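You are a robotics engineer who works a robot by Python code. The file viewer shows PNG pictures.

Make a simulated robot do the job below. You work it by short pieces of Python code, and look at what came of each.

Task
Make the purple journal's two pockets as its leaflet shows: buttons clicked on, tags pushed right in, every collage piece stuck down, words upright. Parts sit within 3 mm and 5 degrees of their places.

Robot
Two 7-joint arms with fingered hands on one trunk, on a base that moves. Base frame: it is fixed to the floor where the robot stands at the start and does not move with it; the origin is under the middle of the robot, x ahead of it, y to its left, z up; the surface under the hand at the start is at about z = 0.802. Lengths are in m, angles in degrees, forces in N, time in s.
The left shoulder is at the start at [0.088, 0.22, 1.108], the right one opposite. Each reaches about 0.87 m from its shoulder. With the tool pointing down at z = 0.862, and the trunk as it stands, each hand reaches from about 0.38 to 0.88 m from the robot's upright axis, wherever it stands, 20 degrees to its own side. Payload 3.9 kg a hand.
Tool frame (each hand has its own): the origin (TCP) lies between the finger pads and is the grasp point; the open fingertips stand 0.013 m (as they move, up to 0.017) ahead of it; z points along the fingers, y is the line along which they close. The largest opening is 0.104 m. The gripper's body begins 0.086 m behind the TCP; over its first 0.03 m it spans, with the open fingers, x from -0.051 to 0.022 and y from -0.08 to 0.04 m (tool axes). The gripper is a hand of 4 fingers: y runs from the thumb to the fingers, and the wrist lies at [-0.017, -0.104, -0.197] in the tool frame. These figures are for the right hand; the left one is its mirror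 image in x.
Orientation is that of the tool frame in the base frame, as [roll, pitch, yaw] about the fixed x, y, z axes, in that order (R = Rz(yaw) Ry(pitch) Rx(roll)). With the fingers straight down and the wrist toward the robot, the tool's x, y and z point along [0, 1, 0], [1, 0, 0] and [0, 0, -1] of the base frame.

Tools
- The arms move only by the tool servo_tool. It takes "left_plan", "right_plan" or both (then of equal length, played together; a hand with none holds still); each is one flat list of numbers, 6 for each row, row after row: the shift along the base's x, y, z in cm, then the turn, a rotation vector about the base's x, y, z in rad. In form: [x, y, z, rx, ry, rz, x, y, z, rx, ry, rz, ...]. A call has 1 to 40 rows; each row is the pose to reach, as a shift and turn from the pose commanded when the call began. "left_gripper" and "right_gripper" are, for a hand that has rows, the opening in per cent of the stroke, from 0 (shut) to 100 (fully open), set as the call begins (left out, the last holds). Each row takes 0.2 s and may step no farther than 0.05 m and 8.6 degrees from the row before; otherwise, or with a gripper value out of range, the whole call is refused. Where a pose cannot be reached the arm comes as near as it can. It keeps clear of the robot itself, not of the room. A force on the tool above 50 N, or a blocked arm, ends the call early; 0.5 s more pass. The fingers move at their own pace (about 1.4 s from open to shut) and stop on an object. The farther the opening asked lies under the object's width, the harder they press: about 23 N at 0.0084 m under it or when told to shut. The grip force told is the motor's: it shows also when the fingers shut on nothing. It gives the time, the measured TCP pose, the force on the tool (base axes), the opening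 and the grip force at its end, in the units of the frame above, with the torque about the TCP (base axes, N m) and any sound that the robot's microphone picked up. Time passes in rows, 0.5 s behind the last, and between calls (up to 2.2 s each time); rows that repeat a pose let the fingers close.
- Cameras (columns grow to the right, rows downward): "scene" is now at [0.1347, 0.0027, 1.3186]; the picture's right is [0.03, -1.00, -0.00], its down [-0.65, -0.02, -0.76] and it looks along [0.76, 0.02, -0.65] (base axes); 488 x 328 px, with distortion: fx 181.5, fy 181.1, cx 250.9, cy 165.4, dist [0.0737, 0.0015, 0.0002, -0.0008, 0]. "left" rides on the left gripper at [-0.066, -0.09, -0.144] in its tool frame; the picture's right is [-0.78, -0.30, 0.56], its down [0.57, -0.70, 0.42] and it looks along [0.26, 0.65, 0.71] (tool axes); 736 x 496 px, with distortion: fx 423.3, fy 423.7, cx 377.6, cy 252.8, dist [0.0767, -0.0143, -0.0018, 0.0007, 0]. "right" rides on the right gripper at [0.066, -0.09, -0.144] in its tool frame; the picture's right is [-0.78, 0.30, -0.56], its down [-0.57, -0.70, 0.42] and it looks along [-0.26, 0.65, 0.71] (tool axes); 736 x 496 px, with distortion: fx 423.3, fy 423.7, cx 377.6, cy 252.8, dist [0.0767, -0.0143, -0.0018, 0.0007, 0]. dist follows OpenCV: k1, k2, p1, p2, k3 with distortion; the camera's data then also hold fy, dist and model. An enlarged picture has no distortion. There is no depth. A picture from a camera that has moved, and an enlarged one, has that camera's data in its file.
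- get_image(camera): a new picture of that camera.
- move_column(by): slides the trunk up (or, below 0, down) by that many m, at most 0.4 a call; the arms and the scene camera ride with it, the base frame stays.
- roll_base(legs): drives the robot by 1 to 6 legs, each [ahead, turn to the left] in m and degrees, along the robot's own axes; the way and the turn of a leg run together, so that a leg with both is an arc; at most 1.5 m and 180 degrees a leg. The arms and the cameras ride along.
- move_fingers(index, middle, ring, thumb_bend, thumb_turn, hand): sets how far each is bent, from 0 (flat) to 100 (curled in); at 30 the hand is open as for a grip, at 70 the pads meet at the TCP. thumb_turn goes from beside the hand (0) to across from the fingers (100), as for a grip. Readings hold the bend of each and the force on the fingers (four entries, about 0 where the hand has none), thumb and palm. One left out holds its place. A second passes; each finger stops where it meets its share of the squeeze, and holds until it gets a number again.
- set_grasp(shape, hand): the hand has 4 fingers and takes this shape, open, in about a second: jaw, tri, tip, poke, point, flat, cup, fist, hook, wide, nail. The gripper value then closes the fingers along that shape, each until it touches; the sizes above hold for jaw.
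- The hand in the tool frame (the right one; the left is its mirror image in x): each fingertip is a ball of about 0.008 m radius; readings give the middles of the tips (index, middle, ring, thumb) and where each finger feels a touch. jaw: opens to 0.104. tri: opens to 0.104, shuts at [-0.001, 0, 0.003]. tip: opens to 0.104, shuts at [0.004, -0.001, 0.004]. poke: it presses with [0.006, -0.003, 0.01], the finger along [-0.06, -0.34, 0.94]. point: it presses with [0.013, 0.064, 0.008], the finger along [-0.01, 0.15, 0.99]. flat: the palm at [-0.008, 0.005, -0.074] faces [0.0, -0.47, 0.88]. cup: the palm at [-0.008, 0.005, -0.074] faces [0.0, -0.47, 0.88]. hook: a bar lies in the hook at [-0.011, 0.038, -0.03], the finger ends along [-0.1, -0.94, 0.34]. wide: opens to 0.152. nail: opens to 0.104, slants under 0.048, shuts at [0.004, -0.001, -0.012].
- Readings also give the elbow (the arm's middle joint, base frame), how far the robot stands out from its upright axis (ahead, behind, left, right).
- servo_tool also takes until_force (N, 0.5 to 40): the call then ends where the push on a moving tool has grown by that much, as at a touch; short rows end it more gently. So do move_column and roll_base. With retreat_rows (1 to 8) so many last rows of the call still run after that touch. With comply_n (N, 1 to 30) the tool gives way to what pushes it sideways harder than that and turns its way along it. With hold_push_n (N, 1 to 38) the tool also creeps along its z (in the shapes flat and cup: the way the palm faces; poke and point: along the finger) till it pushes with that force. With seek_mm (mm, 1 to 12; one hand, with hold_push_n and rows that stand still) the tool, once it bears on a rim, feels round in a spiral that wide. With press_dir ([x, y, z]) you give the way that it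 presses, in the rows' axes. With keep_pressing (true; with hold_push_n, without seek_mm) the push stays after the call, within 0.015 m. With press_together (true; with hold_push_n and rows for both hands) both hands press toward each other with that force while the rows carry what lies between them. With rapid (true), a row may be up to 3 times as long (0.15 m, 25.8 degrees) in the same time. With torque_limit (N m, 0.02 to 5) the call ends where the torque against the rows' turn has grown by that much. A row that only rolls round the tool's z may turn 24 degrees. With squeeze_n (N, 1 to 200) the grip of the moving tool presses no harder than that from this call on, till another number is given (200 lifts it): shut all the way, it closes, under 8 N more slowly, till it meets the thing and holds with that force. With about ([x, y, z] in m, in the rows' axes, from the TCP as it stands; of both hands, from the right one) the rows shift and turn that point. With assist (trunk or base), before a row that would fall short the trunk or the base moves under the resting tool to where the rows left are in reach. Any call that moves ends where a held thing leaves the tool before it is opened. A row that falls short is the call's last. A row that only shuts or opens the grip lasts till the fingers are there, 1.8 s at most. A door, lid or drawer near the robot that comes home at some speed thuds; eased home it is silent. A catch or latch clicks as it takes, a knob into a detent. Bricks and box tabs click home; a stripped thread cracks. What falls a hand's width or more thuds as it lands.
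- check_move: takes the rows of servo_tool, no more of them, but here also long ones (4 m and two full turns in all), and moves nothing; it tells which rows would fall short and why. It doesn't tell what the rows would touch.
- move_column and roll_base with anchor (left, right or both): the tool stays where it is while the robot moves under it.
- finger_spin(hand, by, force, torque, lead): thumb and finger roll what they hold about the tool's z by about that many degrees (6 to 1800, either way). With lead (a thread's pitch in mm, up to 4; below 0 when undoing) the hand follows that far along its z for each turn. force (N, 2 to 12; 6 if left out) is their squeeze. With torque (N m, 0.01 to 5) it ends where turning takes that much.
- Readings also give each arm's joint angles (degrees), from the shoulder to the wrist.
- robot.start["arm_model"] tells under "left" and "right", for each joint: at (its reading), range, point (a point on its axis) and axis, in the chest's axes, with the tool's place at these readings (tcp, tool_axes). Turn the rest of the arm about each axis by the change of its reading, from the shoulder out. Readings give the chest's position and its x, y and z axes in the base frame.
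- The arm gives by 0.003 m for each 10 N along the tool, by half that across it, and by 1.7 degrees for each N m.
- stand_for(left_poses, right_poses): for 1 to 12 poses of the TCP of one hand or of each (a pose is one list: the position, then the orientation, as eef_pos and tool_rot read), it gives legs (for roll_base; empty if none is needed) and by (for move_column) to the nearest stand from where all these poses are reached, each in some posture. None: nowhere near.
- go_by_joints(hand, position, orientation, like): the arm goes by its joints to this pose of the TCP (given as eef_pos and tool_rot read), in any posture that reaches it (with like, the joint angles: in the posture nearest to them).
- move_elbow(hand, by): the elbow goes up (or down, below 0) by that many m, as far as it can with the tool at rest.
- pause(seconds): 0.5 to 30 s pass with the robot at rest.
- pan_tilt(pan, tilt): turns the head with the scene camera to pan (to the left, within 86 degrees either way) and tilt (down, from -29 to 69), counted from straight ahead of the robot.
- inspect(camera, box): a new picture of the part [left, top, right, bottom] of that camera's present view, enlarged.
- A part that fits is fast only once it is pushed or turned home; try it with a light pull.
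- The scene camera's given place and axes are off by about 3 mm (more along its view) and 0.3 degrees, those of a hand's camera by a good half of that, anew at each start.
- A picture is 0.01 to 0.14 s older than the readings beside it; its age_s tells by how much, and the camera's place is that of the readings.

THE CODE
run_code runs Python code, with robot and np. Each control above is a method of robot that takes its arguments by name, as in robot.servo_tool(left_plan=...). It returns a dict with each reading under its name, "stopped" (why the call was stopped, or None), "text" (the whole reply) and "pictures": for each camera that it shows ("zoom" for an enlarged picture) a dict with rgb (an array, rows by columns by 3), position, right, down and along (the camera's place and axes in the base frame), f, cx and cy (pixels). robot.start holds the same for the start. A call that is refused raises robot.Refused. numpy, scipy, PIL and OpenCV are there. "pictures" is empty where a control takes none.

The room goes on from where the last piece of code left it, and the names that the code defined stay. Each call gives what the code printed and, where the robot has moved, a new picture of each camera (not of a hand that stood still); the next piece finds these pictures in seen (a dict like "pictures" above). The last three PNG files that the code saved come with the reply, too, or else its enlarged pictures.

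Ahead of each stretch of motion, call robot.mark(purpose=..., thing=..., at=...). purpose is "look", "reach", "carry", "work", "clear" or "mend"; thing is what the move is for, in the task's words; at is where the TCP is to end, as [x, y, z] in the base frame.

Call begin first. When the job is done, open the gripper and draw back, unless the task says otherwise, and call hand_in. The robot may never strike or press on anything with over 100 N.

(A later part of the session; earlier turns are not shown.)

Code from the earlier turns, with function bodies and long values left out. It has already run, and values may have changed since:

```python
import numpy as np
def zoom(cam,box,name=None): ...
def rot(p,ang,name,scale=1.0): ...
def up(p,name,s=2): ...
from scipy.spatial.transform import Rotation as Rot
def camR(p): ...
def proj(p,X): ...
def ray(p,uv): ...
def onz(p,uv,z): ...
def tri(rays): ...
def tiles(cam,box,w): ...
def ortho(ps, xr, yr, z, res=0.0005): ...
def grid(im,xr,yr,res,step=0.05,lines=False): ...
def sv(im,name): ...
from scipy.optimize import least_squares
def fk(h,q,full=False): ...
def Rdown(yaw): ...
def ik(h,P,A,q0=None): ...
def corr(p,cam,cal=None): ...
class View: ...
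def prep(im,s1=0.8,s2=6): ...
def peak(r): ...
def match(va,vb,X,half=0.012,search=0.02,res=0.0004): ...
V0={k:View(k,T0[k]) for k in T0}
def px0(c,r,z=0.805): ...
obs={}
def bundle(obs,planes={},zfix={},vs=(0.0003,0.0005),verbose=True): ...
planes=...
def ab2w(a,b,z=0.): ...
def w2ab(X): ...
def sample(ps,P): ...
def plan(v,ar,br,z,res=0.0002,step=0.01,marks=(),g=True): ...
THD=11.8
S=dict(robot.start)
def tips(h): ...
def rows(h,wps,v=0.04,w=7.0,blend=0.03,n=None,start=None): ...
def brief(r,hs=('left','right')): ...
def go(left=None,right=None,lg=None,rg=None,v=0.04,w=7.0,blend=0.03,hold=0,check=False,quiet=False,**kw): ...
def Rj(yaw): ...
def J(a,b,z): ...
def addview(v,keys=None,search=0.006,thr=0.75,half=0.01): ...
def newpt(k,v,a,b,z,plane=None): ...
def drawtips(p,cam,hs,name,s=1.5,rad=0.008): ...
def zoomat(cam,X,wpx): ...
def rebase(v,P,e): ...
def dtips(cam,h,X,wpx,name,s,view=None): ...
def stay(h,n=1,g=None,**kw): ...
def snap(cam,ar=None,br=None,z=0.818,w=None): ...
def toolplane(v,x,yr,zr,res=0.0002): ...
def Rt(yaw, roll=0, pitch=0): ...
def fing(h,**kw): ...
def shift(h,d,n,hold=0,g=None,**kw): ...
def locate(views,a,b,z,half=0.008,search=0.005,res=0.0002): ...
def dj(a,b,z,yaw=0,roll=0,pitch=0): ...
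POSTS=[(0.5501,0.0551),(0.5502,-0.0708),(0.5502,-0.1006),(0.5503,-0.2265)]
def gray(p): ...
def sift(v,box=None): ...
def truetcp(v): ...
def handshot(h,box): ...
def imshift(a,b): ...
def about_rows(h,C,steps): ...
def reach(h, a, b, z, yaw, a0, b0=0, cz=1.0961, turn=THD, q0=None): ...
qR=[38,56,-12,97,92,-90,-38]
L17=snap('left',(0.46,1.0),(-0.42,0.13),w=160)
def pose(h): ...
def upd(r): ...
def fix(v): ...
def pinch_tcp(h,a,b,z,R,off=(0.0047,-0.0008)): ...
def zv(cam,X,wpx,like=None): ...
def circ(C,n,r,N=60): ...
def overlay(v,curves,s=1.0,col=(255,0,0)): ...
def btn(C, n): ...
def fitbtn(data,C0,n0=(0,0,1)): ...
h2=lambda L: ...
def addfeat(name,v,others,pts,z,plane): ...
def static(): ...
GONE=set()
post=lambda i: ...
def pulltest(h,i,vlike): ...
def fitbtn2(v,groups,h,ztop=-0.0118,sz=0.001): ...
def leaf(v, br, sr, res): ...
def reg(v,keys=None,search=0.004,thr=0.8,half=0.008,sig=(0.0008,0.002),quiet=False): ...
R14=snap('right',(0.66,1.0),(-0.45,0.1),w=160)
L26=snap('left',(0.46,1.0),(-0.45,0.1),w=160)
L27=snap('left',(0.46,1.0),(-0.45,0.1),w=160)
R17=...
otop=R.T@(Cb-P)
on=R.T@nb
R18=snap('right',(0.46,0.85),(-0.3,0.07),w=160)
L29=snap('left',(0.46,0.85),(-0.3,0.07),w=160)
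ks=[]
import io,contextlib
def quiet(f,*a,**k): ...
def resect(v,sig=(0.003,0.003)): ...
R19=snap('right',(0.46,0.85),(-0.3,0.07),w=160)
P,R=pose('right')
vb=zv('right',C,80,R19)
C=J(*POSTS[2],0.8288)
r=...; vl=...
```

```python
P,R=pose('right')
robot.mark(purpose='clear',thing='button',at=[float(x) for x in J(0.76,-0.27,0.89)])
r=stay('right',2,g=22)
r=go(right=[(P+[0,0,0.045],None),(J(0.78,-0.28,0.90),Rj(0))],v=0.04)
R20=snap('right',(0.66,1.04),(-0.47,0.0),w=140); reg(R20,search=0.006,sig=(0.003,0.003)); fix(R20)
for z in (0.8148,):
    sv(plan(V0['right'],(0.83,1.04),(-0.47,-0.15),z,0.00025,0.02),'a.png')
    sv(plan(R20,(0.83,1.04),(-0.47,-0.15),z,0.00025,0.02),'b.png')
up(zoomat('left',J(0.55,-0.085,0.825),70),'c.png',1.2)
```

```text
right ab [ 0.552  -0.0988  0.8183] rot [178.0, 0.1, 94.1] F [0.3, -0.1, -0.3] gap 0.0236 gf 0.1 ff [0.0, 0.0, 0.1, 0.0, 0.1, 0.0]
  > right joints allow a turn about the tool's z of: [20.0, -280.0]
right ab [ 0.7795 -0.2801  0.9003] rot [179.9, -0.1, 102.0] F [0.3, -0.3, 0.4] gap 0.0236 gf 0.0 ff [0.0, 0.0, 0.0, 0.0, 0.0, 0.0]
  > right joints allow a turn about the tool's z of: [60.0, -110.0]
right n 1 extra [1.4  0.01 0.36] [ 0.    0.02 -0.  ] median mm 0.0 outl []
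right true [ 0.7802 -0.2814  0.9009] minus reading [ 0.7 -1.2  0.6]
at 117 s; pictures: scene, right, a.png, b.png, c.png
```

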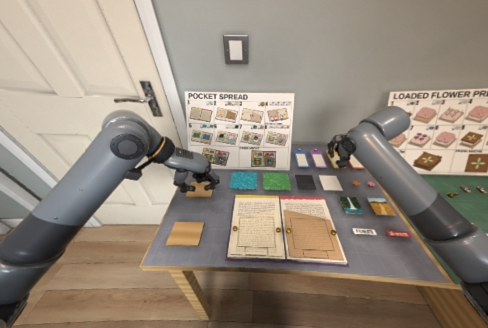

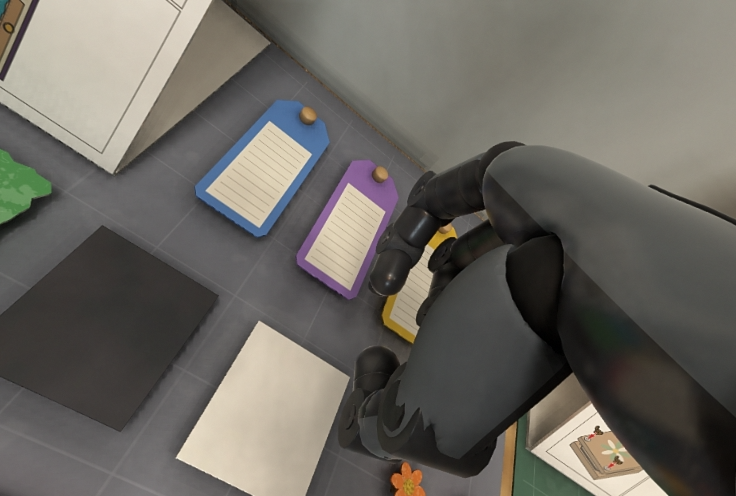

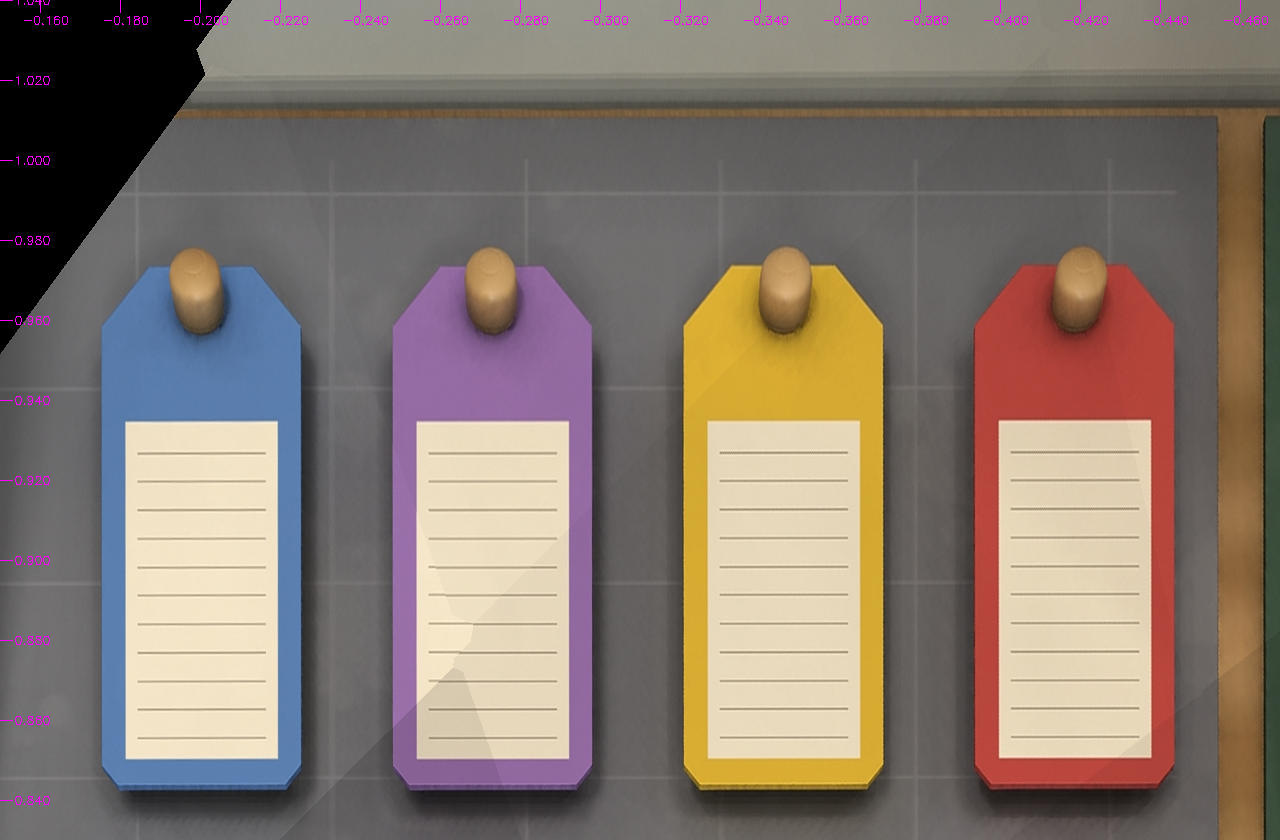

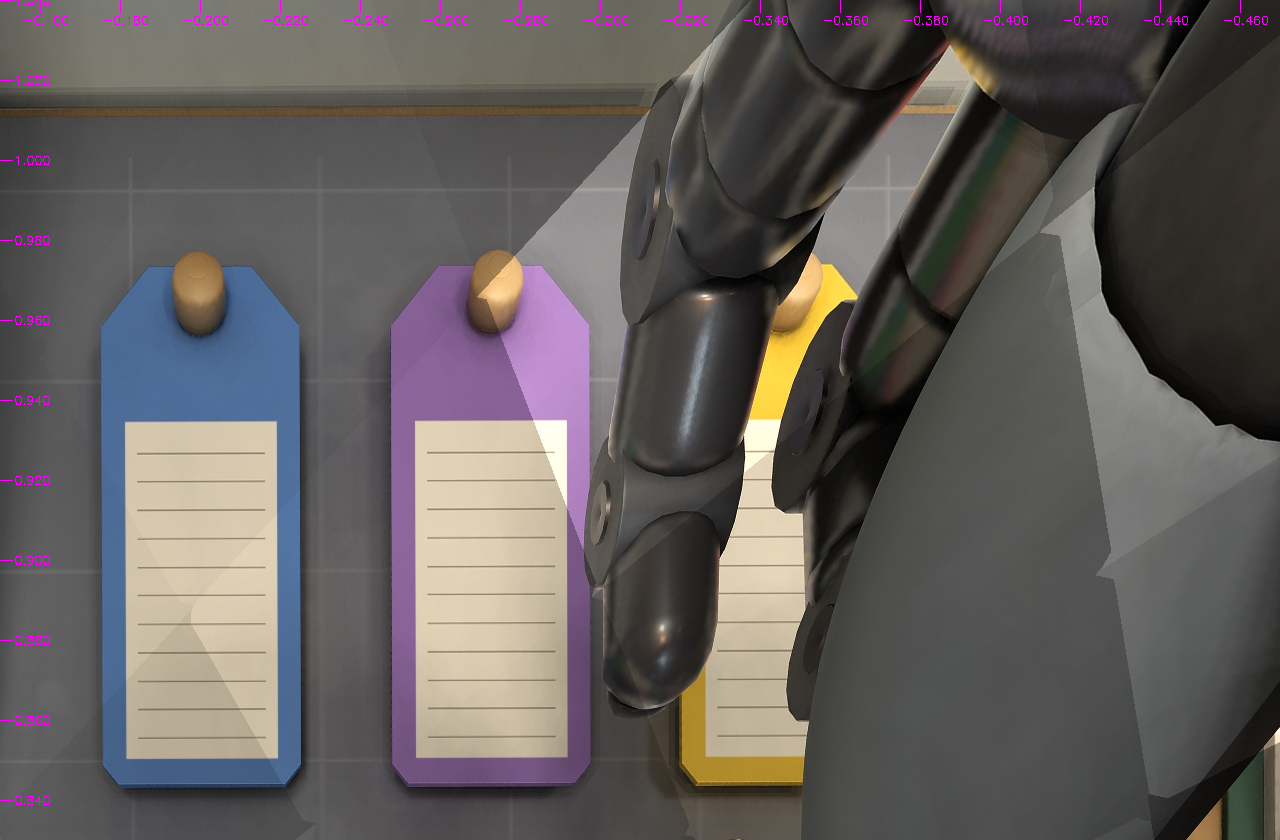

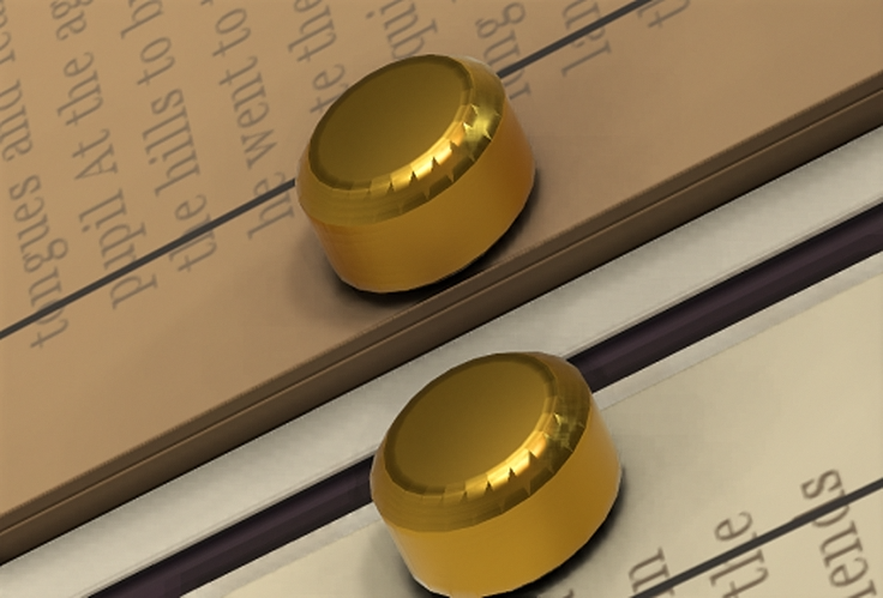

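```python
def reachR(h,P,R,a0,b0=-0.007,cz=1.0977,q0=qR):
    Bp=J(a0,b0,cz); Rb=Rot.from_euler('z',THD,degrees=True).as_matrix()
    q,e=ik(h,Rb.T@(P-Bp),Rb.T@R,q0); return round(e),np.round(q).astype(int).tolist()
TAG={'blue':(-0.2003,-0.0379),'purple':(-0.2730,-0.1936),'yellow':(-0.3457,0.0221),'red':(-0.4184,-0.1336)}
for a0 in (0.19,0.20):
    for k,(b0,b1) in TAG.items():
        print(a0,k,reachR('right',J(0.9616,b0-0.004,0.827),Rt(0),a0),reachR('right',J(0.6487,b1-0.004,0.83),Rt(0),a0))
```

```text
0.19 blue (0, [53, 28, -34, 63, 32, -66, 31]) (0, [21, 23, -49, 129, 0, -103, 58])
0.19 purple (0, [51, 34, -30, 63, 37, -64, 23]) (0, [1, 35, -23, 140, 11, -93, 40])
0.19 yellow (0, [52, 39, -29, 58, 44, -61, 15]) (0, [28, 16, -55, 122, -1, -105, 64])
0.19 red (0, [55, 43, -30, 47, 54, -57, 4]) (0, [9, 32, -35, 137, 6, -97, 48])
0.2 blue (0, [51, 29, -33, 67, 31, -68, 31]) (0, [20, 23, -50, 131, -1, -104, 59])
0.2 purple (0, [49, 34, -29, 67, 36, -66, 24]) (0, [0, 35, -23, 142, 10, -93, 40])
0.2 yellow (0, [49, 40, -27, 62, 43, -63, 16]) (0, [27, 16, -56, 123, -2, -106, 64])
0.2 red (0, [52, 44, -27, 52, 52, -59, 6]) (0, [8, 33, -35, 139, 5, -97, 49])
at 117 s; pictures: none, as the robot has not moved
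```

```python
KA=0.9616
robot.mark(purpose='reach',thing='purple tag',at=[float(x) for x in J(KA,TAG['purple'][0]-0.004,0.827)])
r=upd(robot.roll_base(legs=[[0.054,0.0]])); print(S['robot x, y, heading'],np.round(w2ab(S['chest position']),4),r['stopped'])
r=upd(robot.set_grasp(shape='tip',hand='right')); print(S['right_fingertips'])
for k,(b0,b1) in TAG.items():
    go(right=[(J(KA,b0-0.004,0.86),Rt(0)),(J(KA,b0-0.004,0.827),Rt(0))],check=True)
```

```text
[0.1781, 0.0305, 12.0] [ 0.1788 -0.0068  1.0985] None
[[0.0116, 0.0579, 0.0028], [-0.0106, -0.0032, -0.0464], [-0.0294, -0.0074, -0.0542], [-0.0003, -0.0582, 0.0021]]
every row is in reach
right fingertips at the last pose, as now bent (base frame): [[1.038, 0.021, 0.825], [0.983, -0.014, 0.874], [0.983, -0.033, 0.882], [0.926, -0.014, 0.827]]
every row is in reach
right fingertips at the last pose, as now bent (base frame): [[1.053, -0.05, 0.825], [0.998, -0.085, 0.874], [0.998, -0.104, 0.882], [0.941, -0.086, 0.827]]
every row is in reach
right fingertips at the last pose, as now bent (base frame): [[1.068, -0.121, 0.825], [1.013, -0.156, 0.874], [1.013, -0.175, 0.882], [0.956, -0.157, 0.827]]
every row is in reach
right fingertips at the last pose, as now bent (base frame): [[1.083, -0.192, 0.825], [1.028, -0.227, 0.874], [1.028, -0.247, 0.882], [0.971, -0.228, 0.827]]
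at 119 s; pictures: scene, right, left
```

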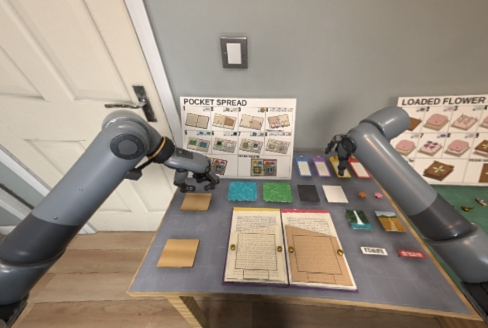

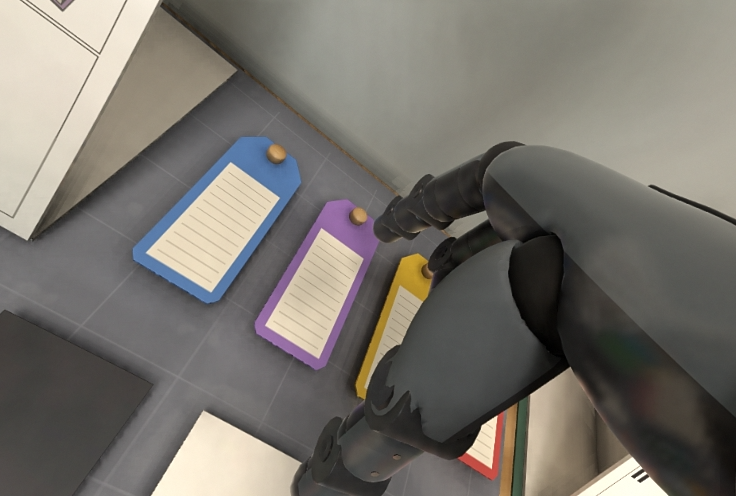

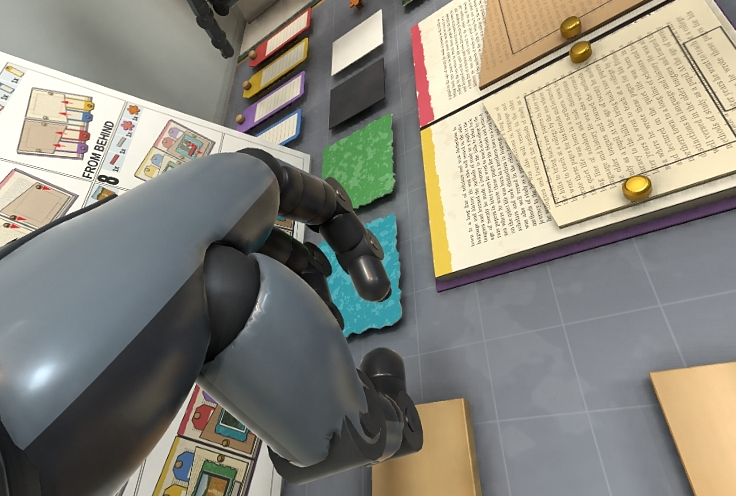

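```python
RG=Rt(0); G=pinch_tcp('right',KA,TAG['purple'][0],0.841,RG,(0.0035,-0.0005))
r=go(right=[(G+[0,0,0.03],RG),(G,RG)],v=0.03,blend=0.02,hold=1,rg=23); print(S['right_fingertips'],S['right_joint angles'])
# landmarks: corners of the white fields on the tags
for k,(b0,b1) in TAG.items():
    for j,(a,db) in enumerate(((0.9335,0.016),(0.9335,-0.016),(0.852,0.019),(0.852,-0.019))):
        newpt('tag_%s%d'%(k,j),V0['right'],a,b0+db,0.8148)
R21=snap('right',(0.83,1.0),(-0.47,-0.15),w=160); reg(R21,search=0.005,sig=(0.002,0.002)); fix(R21)
P,R=pose('right'); mk=[w2ab(t) for t in tips('right')[[0,3]]]; print(np.round(mk,4))
sv(plan(R21,(0.83,1.0),(-0.32,-0.17),0.8148,0.0002,0.02,marks=mk),'a.png')
sv(dtips('right','right',tips('right')[[0,3]].mean(0),200,None,1.2),'b.png')
```

```text
right ab [ 0.9633 -0.2763  0.8406] rot [-180.0, 0.0, 102.0] F [0.8, 0.1, 0.1] gap 0.0252 gf 0.0 ff [0.0, 0.0, 0.0, 0.0, 0.0, 0.0]
  > right joints allow a turn about the tool's z of: [60.0, -40.0]
[[0.0073, 0.0188, 0.0035], [-0.0106, -0.0032, -0.0464], [-0.0298, -0.007, -0.0524], [0.0001, -0.0211, 0.0034]] [54.6, 31.6, -28.4, 58.0, 36.5, -64.6, 20.7]
right n 3 extra [ 1.52  0.12 -1.58] [-0.03  0.01  0.08] median mm 0.12 outl []
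right true [ 0.9626 -0.2772  0.8425] minus reading [-0.7 -0.9  1.9]
[[ 0.9814 -0.2699  0.839 ]
 [ 0.9415 -0.2772  0.8391]]
at 122 s; pictures: scene, right, a.png, b.png
```

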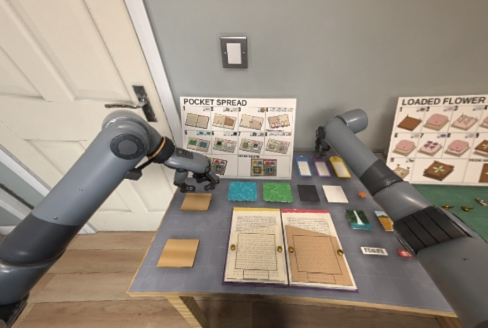

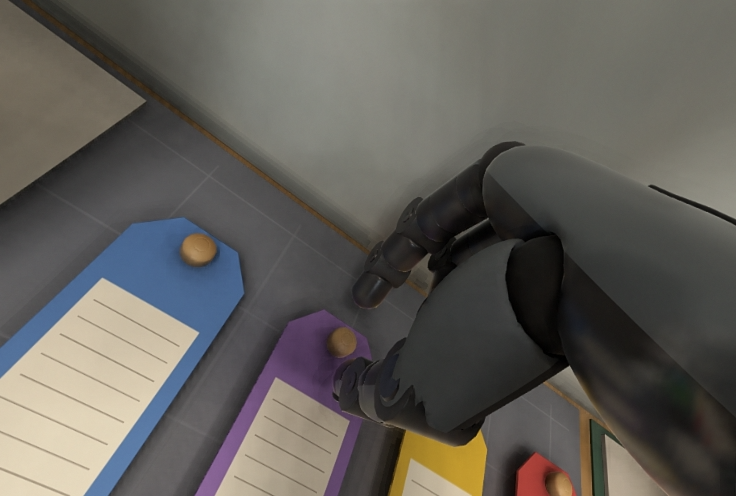

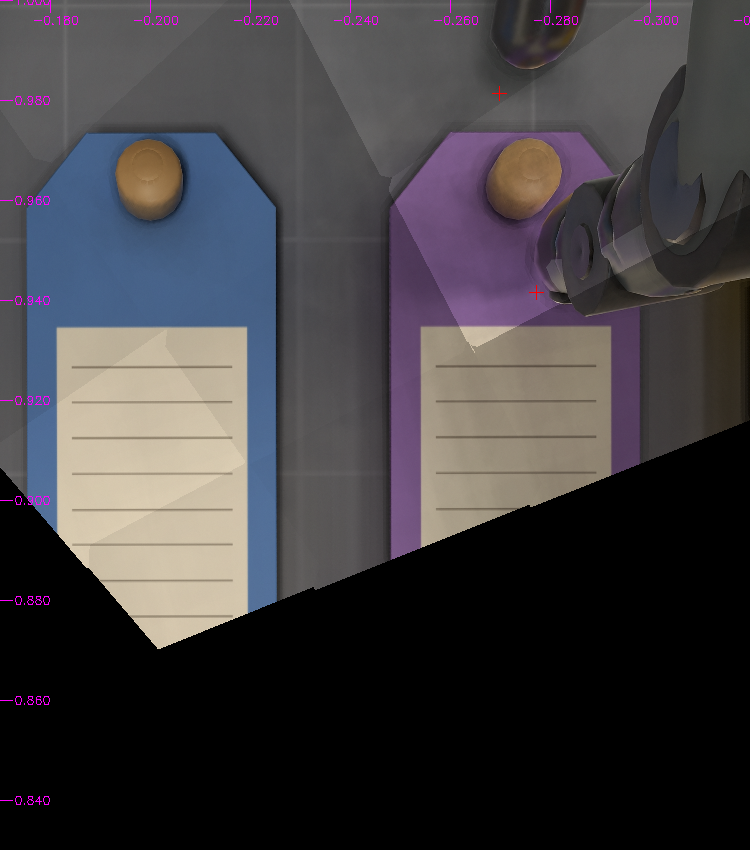

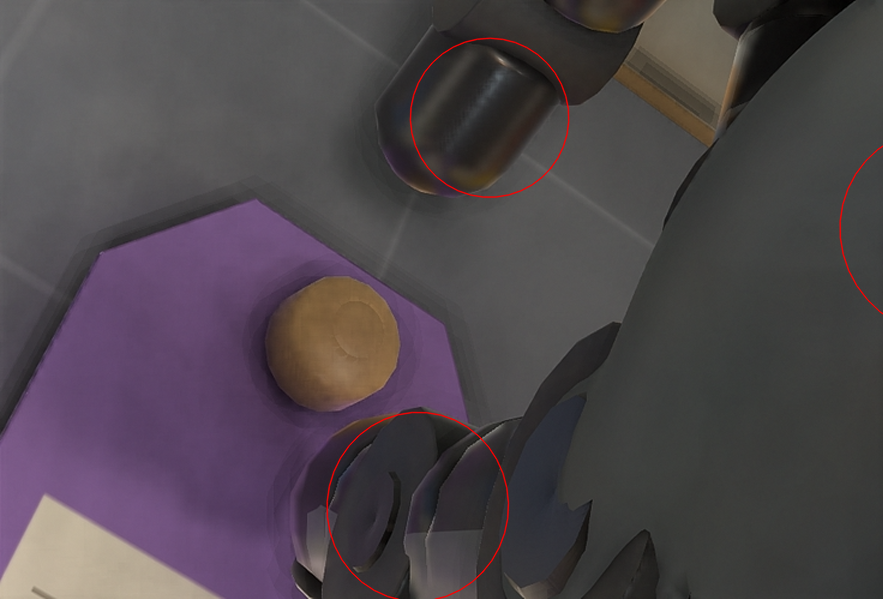

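```python
RG=Rt(-13); G=pinch_tcp('right',KA,TAG['purple'][0],0.8268,RG,(0.0035,-0.0008))
r=go(right=[(G+[0,0,0.006],RG),(G,RG)],v=0.006,w=5,blend=0.003,hold=1)
R22=snap('right',(0.83,1.0),(-0.47,-0.15),w=160); reg(R22,search=0.005,sig=(0.002,0.002)); fix(R22)
print(np.round(w2ab(tips('right')[[0,3]]),4))
sv(dtips('right','right',tips('right')[[0,3]].mean(0),200,None,1.0),'b.png')
```

```text
right ab [ 0.9613 -0.2743  0.8268] rot [180.0, 0.2, 88.9] F [-0.4, -0.5, 1.0] gap 0.0252 gf 0.0 ff [0.0, 0.0, 0.0, 0.0, 0.7, 0.0]
  > right_touch: [-, -, -, [0.0047, -0.0234, 0.0134]]
  > right joints allow a turn about the tool's z of: [50.0, -50.0]
right n 3 extra [ 2.14  1.07 -0.96] [-0.03  0.03  0.02] median mm 0.04 outl []
right true [ 0.9601 -0.2762  0.8282] minus reading [-1.3 -1.9  1.4]
[[ 0.98   -0.2733  0.8247]
 [ 0.9409 -0.2718  0.826 ]]
at 123 s; pictures: scene, right, b.png
```

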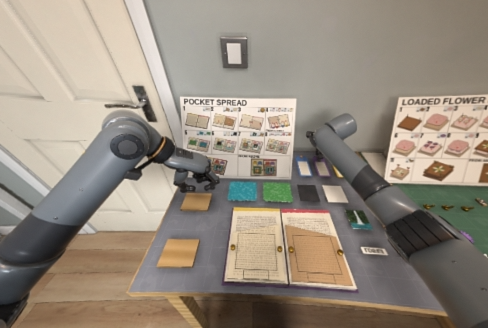

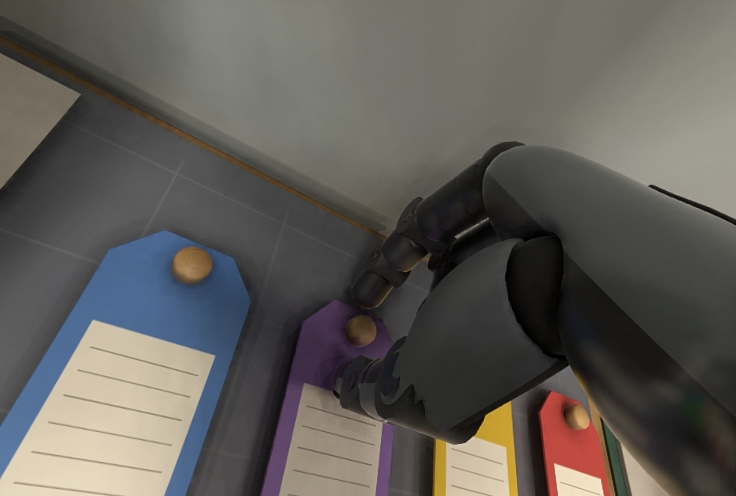

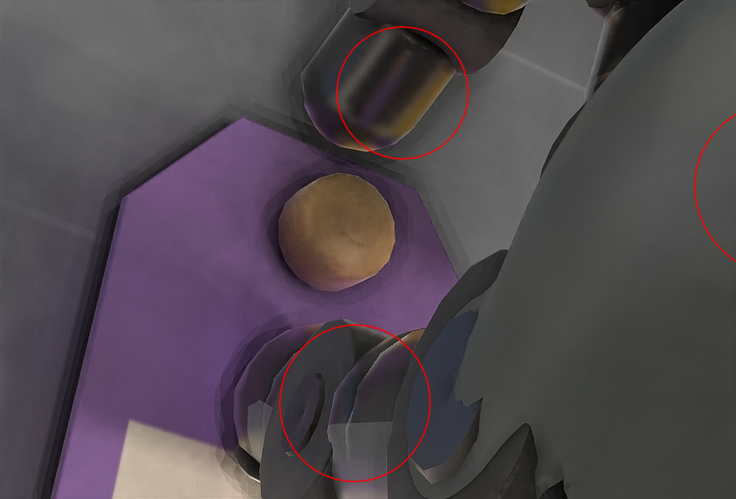

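```python
r=stay('right',1,g=0,squeeze_n=5); print(S['right_fingertips'])
p=zoomat('right',tips('right')[[0,3]].mean(0),200); sv(p['rgb'],'a.png')
p=zoomat('left',J(0.95,-0.273,0.825),70); sv(p['rgb'],'b.png')
```

```text
right ab [ 0.9601 -0.2762  0.8282] rot [180.0, 0.1, 88.9] F [-0.4, -1.0, 0.1] gap 0.0106 gf 0.1 ff [0.0, 0.0, 0.0, 0.0, 0.9, 0.1]
  > right_touch: [-, -, -, [0.0036, -0.0122, 0.0116]]
  > right joints allow a turn about the tool's z of: [50.0, -50.0]
[[0.0082, 0.0157, 0.0036], [-0.0106, -0.0032, -0.0464], [-0.0298, -0.007, -0.0524], [-0.0002, -0.0112, 0.0028]]
at 124 s; pictures: scene, right, a.png, b.png
```

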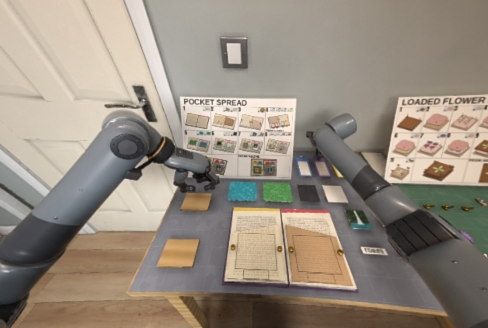

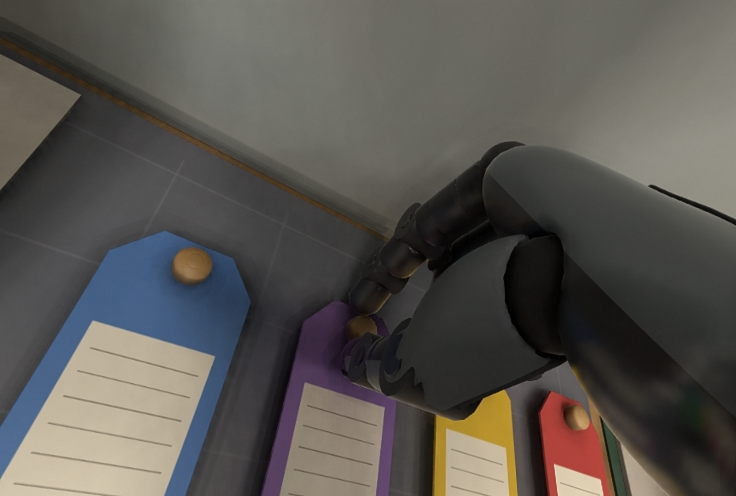

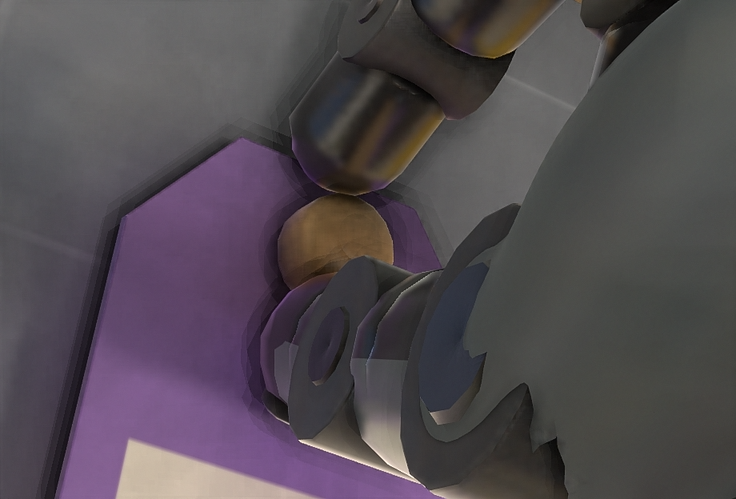

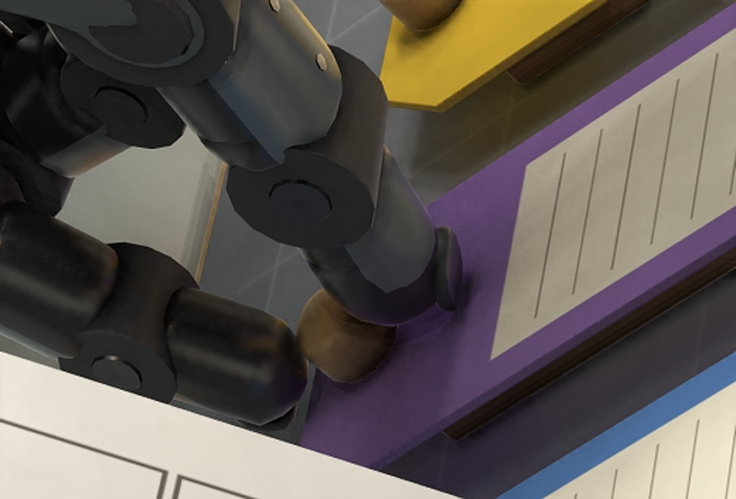

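```python
r=upd(robot.pause(seconds=0.7)); brief(r,['right']); print(S['right_fingertips'])
p=zoomat('left',J(0.95,-0.273,0.825),70); sv(p['rgb'],'b.png')
```

```text
right ab [ 0.9601 -0.2762  0.8282] rot [180.0, 0.2, 88.9] F [-0.2, 0.6, -0.1] gap 0.0088 gf 3.4 ff [3.5, 0.0, 0.1, 0.0, 3.2, 0.0]
  > right_touch: [[0.0058, 0.0095, 0.0058], -, -, [0.0007, -0.0023, 0.0059]]
[[0.0078, 0.0135, 0.0035], [-0.0106, -0.0022, -0.0494], [-0.0294, -0.0073, -0.0564], [-0.0008, -0.0084, 0.0022]]
at 125 s; pictures: scene, b.png
```

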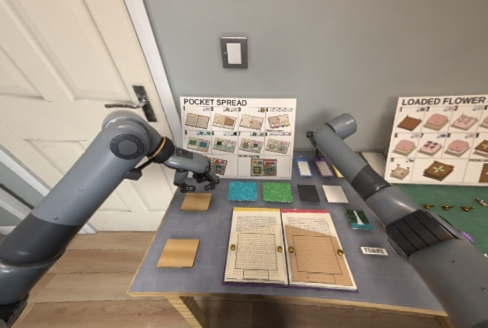

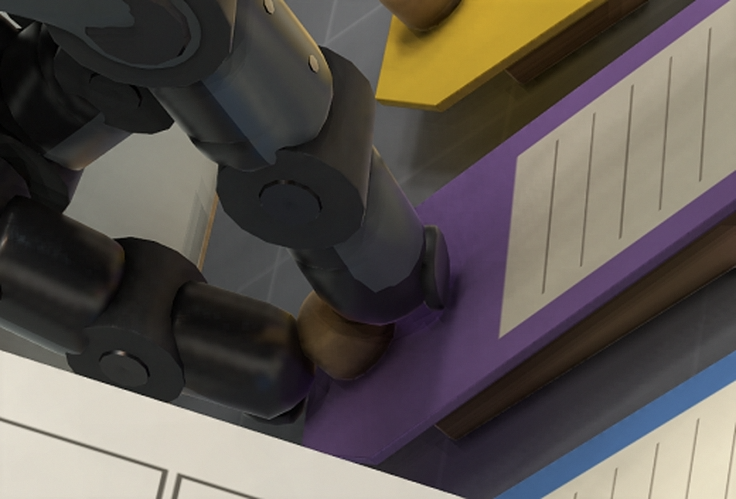

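```python
robot.mark(purpose='carry',thing='purple tag',at=[float(x) for x in J(0.742,-0.196,0.832)])
r=shift('right',[0,0,0.012],4,hold=1); print(S['right_fingertips'])
p=zoomat('left',J(0.91,-0.273,0.83),130); sv(p['rgb'],'b.png')
```

```text
right ab [ 0.9609 -0.2748  0.8367] rot [180.0, 0.1, 88.9] F [-0.1, -0.3, -0.4] gap 0.002 gf 0.1 ff [0.1, 0.0, 0.0, 0.1, 0.0, 0.0]
STOPPED: stopped in row 5 (right hand): the held thing left the tool; the commanded pose is now the measured one
  > right joints allow a turn about the tool's z of: [50.0, -50.0]
  > stopped in row 5 (right hand): the held thing left the tool; the commanded pose is now the measured one
[[0.0078, 0.01, 0.0045], [-0.0108, -0.0027, -0.0452], [-0.0299, -0.0066, -0.0543], [0.0008, -0.0056, 0.0027]]
at 127 s; pictures: scene, right, b.png
```

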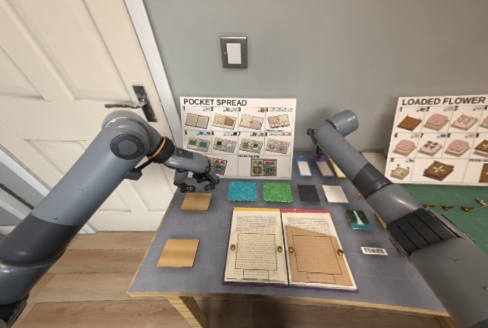

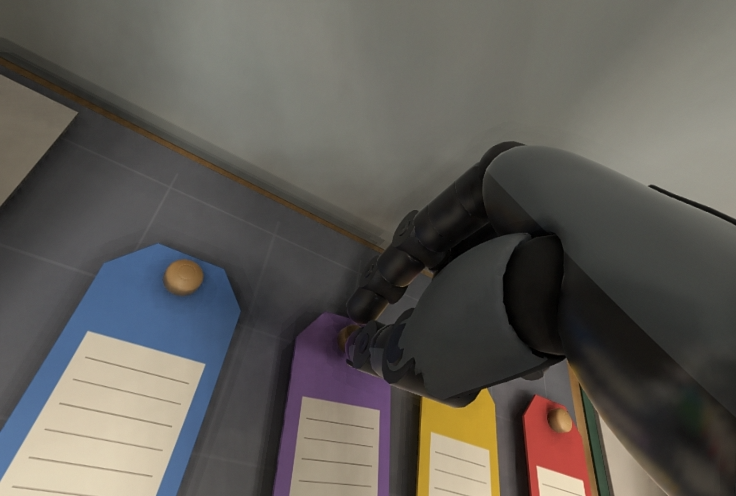

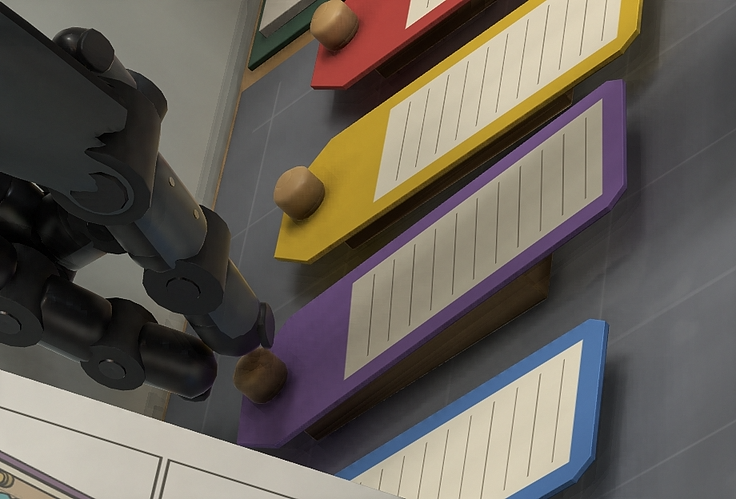

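```python
robot.mark(purpose='mend',thing='purple tag',at=[float(x) for x in J(KA,-0.275,0.81)])
r=shift('right',dj(-0.02,0,0.006),3)
r=upd(robot.set_grasp(shape='nail',hand='right'))
GONE|={k for k in obs if k.startswith('tag_purple')}
R23=snap('right',(0.83,1.0),(-0.47,-0.15),w=160); reg(R23,search=0.005,sig=(0.002,0.002)); fix(R23)
L30=snap('left',(0.55,1.0),(-0.47,0.07),w=124); reg(L30,search=0.005,sig=(0.003,0.003))
sv(np.hstack([plan(v,(0.83,1.0),(-0.32,-0.23),0.8148,0.0002,0.02) for v in (R23,L30)]),'a.png')
up(zoomat('left',J(0.96,-0.3457,0.82),40),'b.png',1.2)
```

```text
right ab [ 0.9413 -0.2746  0.842 ] rot [179.9, 0.2, 88.9] F [-0.1, 0.3, -0.2] gap 0.0001 gf 4.6 ff [0.0, 0.0, 0.1, 0.0, 0.1, 0.0]
  > right joints allow a turn about the tool's z of: [60.0, -60.0]
right n 2 extra [ 2.57  0.63 -1.77] [-0.01  0.01 -0.01] median mm 0.06 outl []
right true [ 0.9403 -0.2761  0.8445] minus reading [-1.2 -1.7  2.5]
left n 17 extra [-2.07 -2.34  1.24] [ 0.04  0.13 -0.04] median mm 0.18 outl []
at 129 s; pictures: scene, right, a.png, b.png
```

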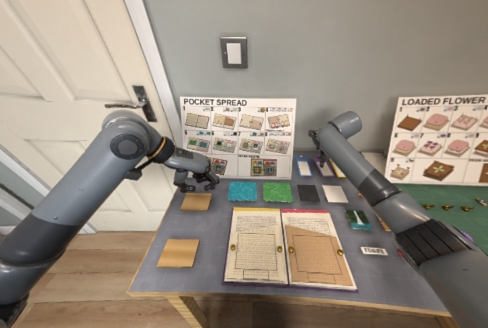

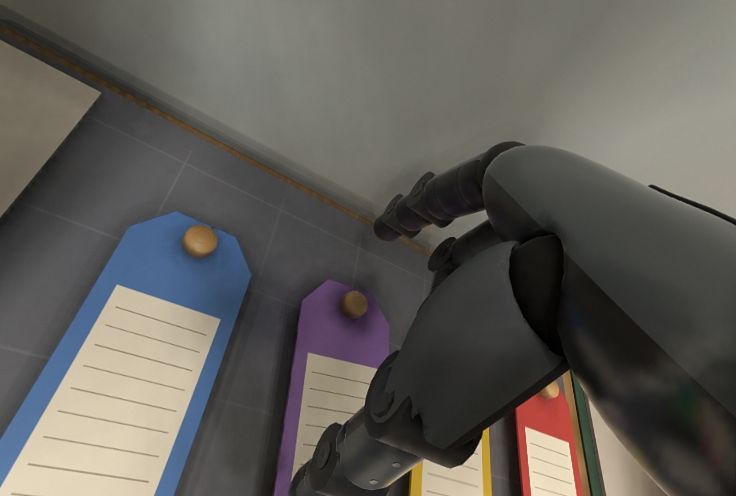

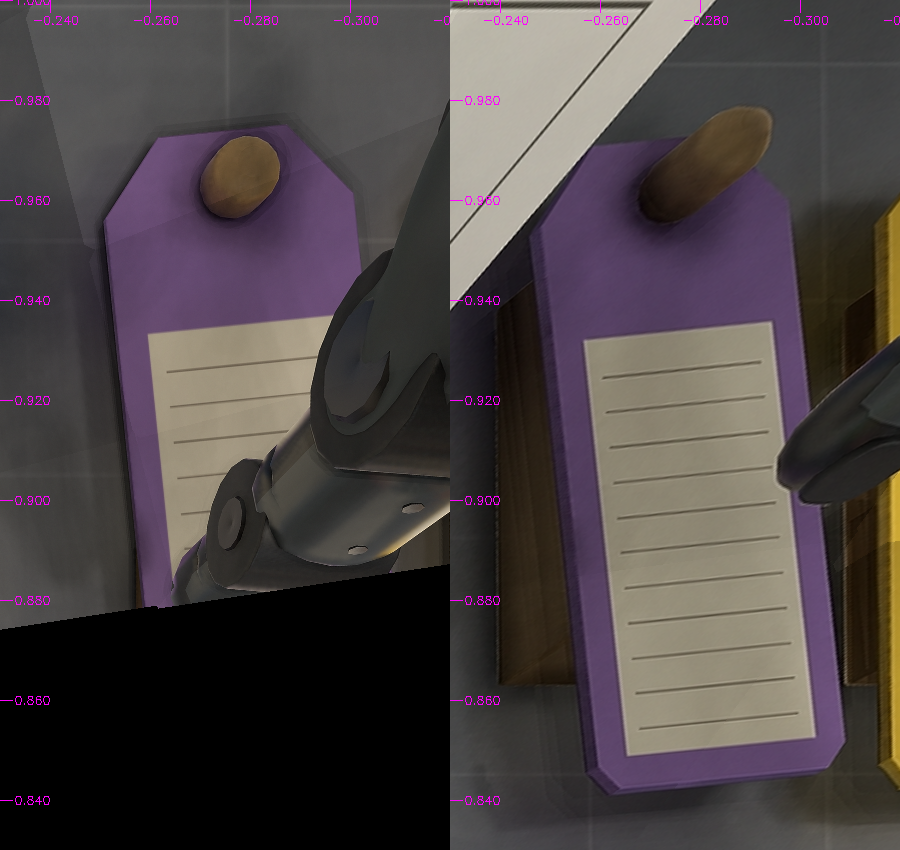

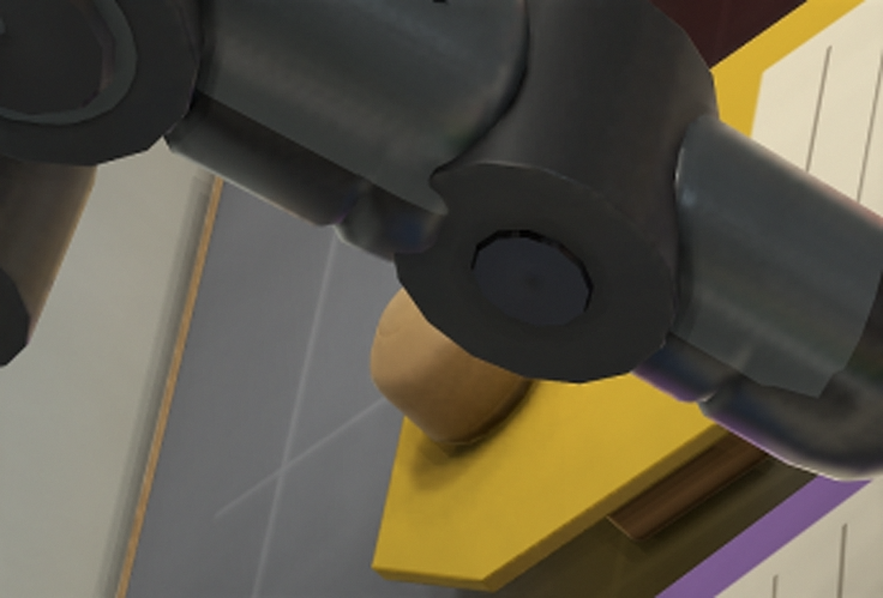

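```python
RG=Rt(-12); G=pinch_tcp('right',0.9616,-0.2752,0.8235,RG,(0.004,-0.0018))
P,R=pose('right')
rr=rows('right',[(G+[0,0,0.012],RG),(G,RG)],v=0.008,blend=0.006); rr=np.vstack([np.zeros((2,6)),rr])
r=upd(robot.servo_tool(right_plan=[float(round(x,5)) for x in rr.ravel()],right_gripper=22)); brief(r,['right']); print(S['right_fingertips'])
R24=snap('right',(0.83,1.0),(-0.47,-0.15),w=160); reg(R24,search=0.005,sig=(0.002,0.002)); fix(R24)
mk=[w2ab(t) for t in tips('right')[[0,3]]]; print(np.round(mk,4))
sv(plan(R24,(0.92,1.0),(-0.31,-0.17),0.8198,0.00015,0.01,marks=mk+[(mk[0]+mk[1])/2]),'a.png')
```

```text
right ab [ 0.9641 -0.2785  0.8222] rot [-179.9, 0.3, 90.0] F [-0.2, -0.3, 0.2] gap 0.0228 gf 0.0 ff [0.0, 0.0, 0.0, 0.0, 0.0, 0.1]
  > right joints allow a turn about the tool's z of: [50.0, -50.0]
[[0.0093, 0.0176, -0.0112], [-0.0111, -0.0027, -0.0454], [-0.0299, -0.0072, -0.0537], [0.0012, -0.0195, -0.0132]]
right n 2 extra [ 1.85  0.9  -1.71] [-0.01  0.01 -0.  ] median mm 0.05 outl []
right true [ 0.9626 -0.2798  0.8241] minus reading [-1.5 -1.2  1.9]
[[ 0.9818 -0.2742  0.8352]
 [ 0.9438 -0.2746  0.8373]]
at 133 s; pictures: scene, right, a.png
```

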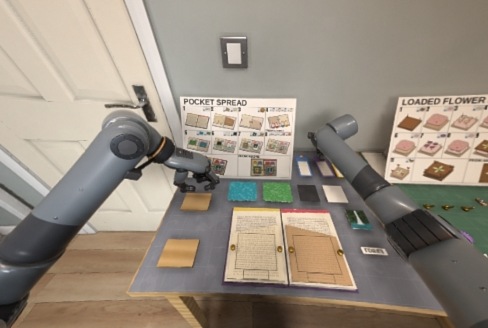

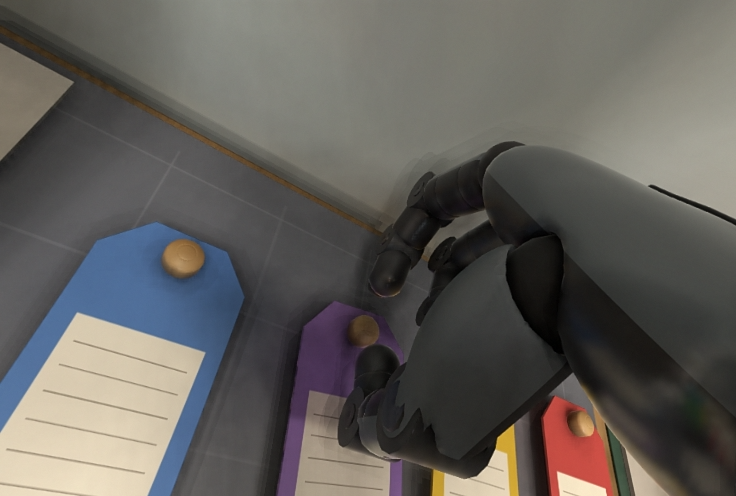

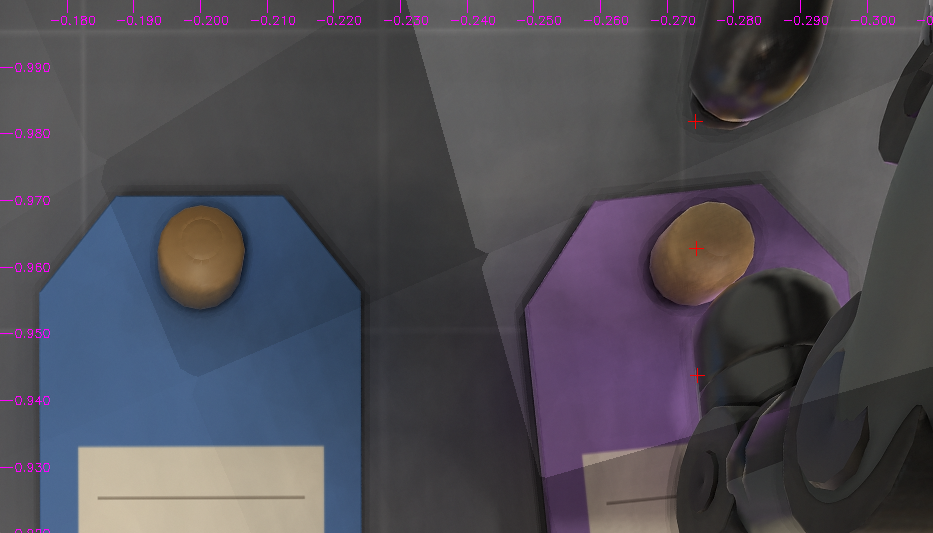

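```python
st=[dj(-0.0006,-0.0006,-z) for z in (0.004,0.008,0.011,0.0125,0.014,0.015,0.016)]
r=upd(robot.servo_tool(right_plan=about_rows('right',pose('right')[0],st),until_force=1.2)); brief(r,['right'])
r=stay('right',7,g=0,squeeze_n=5); print(S['right_fingertips'])
p=zoomat('left',J(0.95,-0.273,0.825),70); sv(p['rgb'],'a.png')
p=zoomat('left',J(0.91,-0.273,0.83),130); sv(p['rgb'],'b.png')
```

```text
right ab [ 0.9617 -0.279   0.8096] rot [-180.0, 0.2, 90.0] F [0.7, -0.3, 1.0] gap 0.0229 gf 0.0 ff [0.4, 0.1, 0.1, 0.1, 0.4, 0.1]
STOPPED: stopped in row 7 (right hand): the force on the tool changed by as much as was asked; the commanded pose now lies on the row's line, as far along as the tool got
  > right_touch: [-, -, -, [0.0061, -0.0152, -0.0031]]
  > right joints allow a turn about the tool's z of: [40.0, -50.0]
  > stopped in row 7 (right hand): the force on the tool changed by as much as was asked; the commanded pose now lies on the row's line, as far along as the tool got
right ab [ 0.9626 -0.2801  0.8087] rot [-180.0, 0.3, 90.0] F [-0.4, 0.3, -0.5] gap 0.0069 gf 5.1 ff [4.2, 0.0, 0.1, 0.0, 4.0, 0.0]
  > right_touch: [[0.0053, 0.0026, -0.01], -, -, [0.0022, -0.0082, -0.0117]]
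  > right joints allow a turn about the tool's z of: [40.0, -50.0]
[[0.0072, 0.009, -0.0121], [-0.011, -0.003, -0.0545], [-0.03, -0.0071, -0.0617], [0.0, -0.0139, -0.0144]]
at 137 s; pictures: scene, right, a.png, b.png
```

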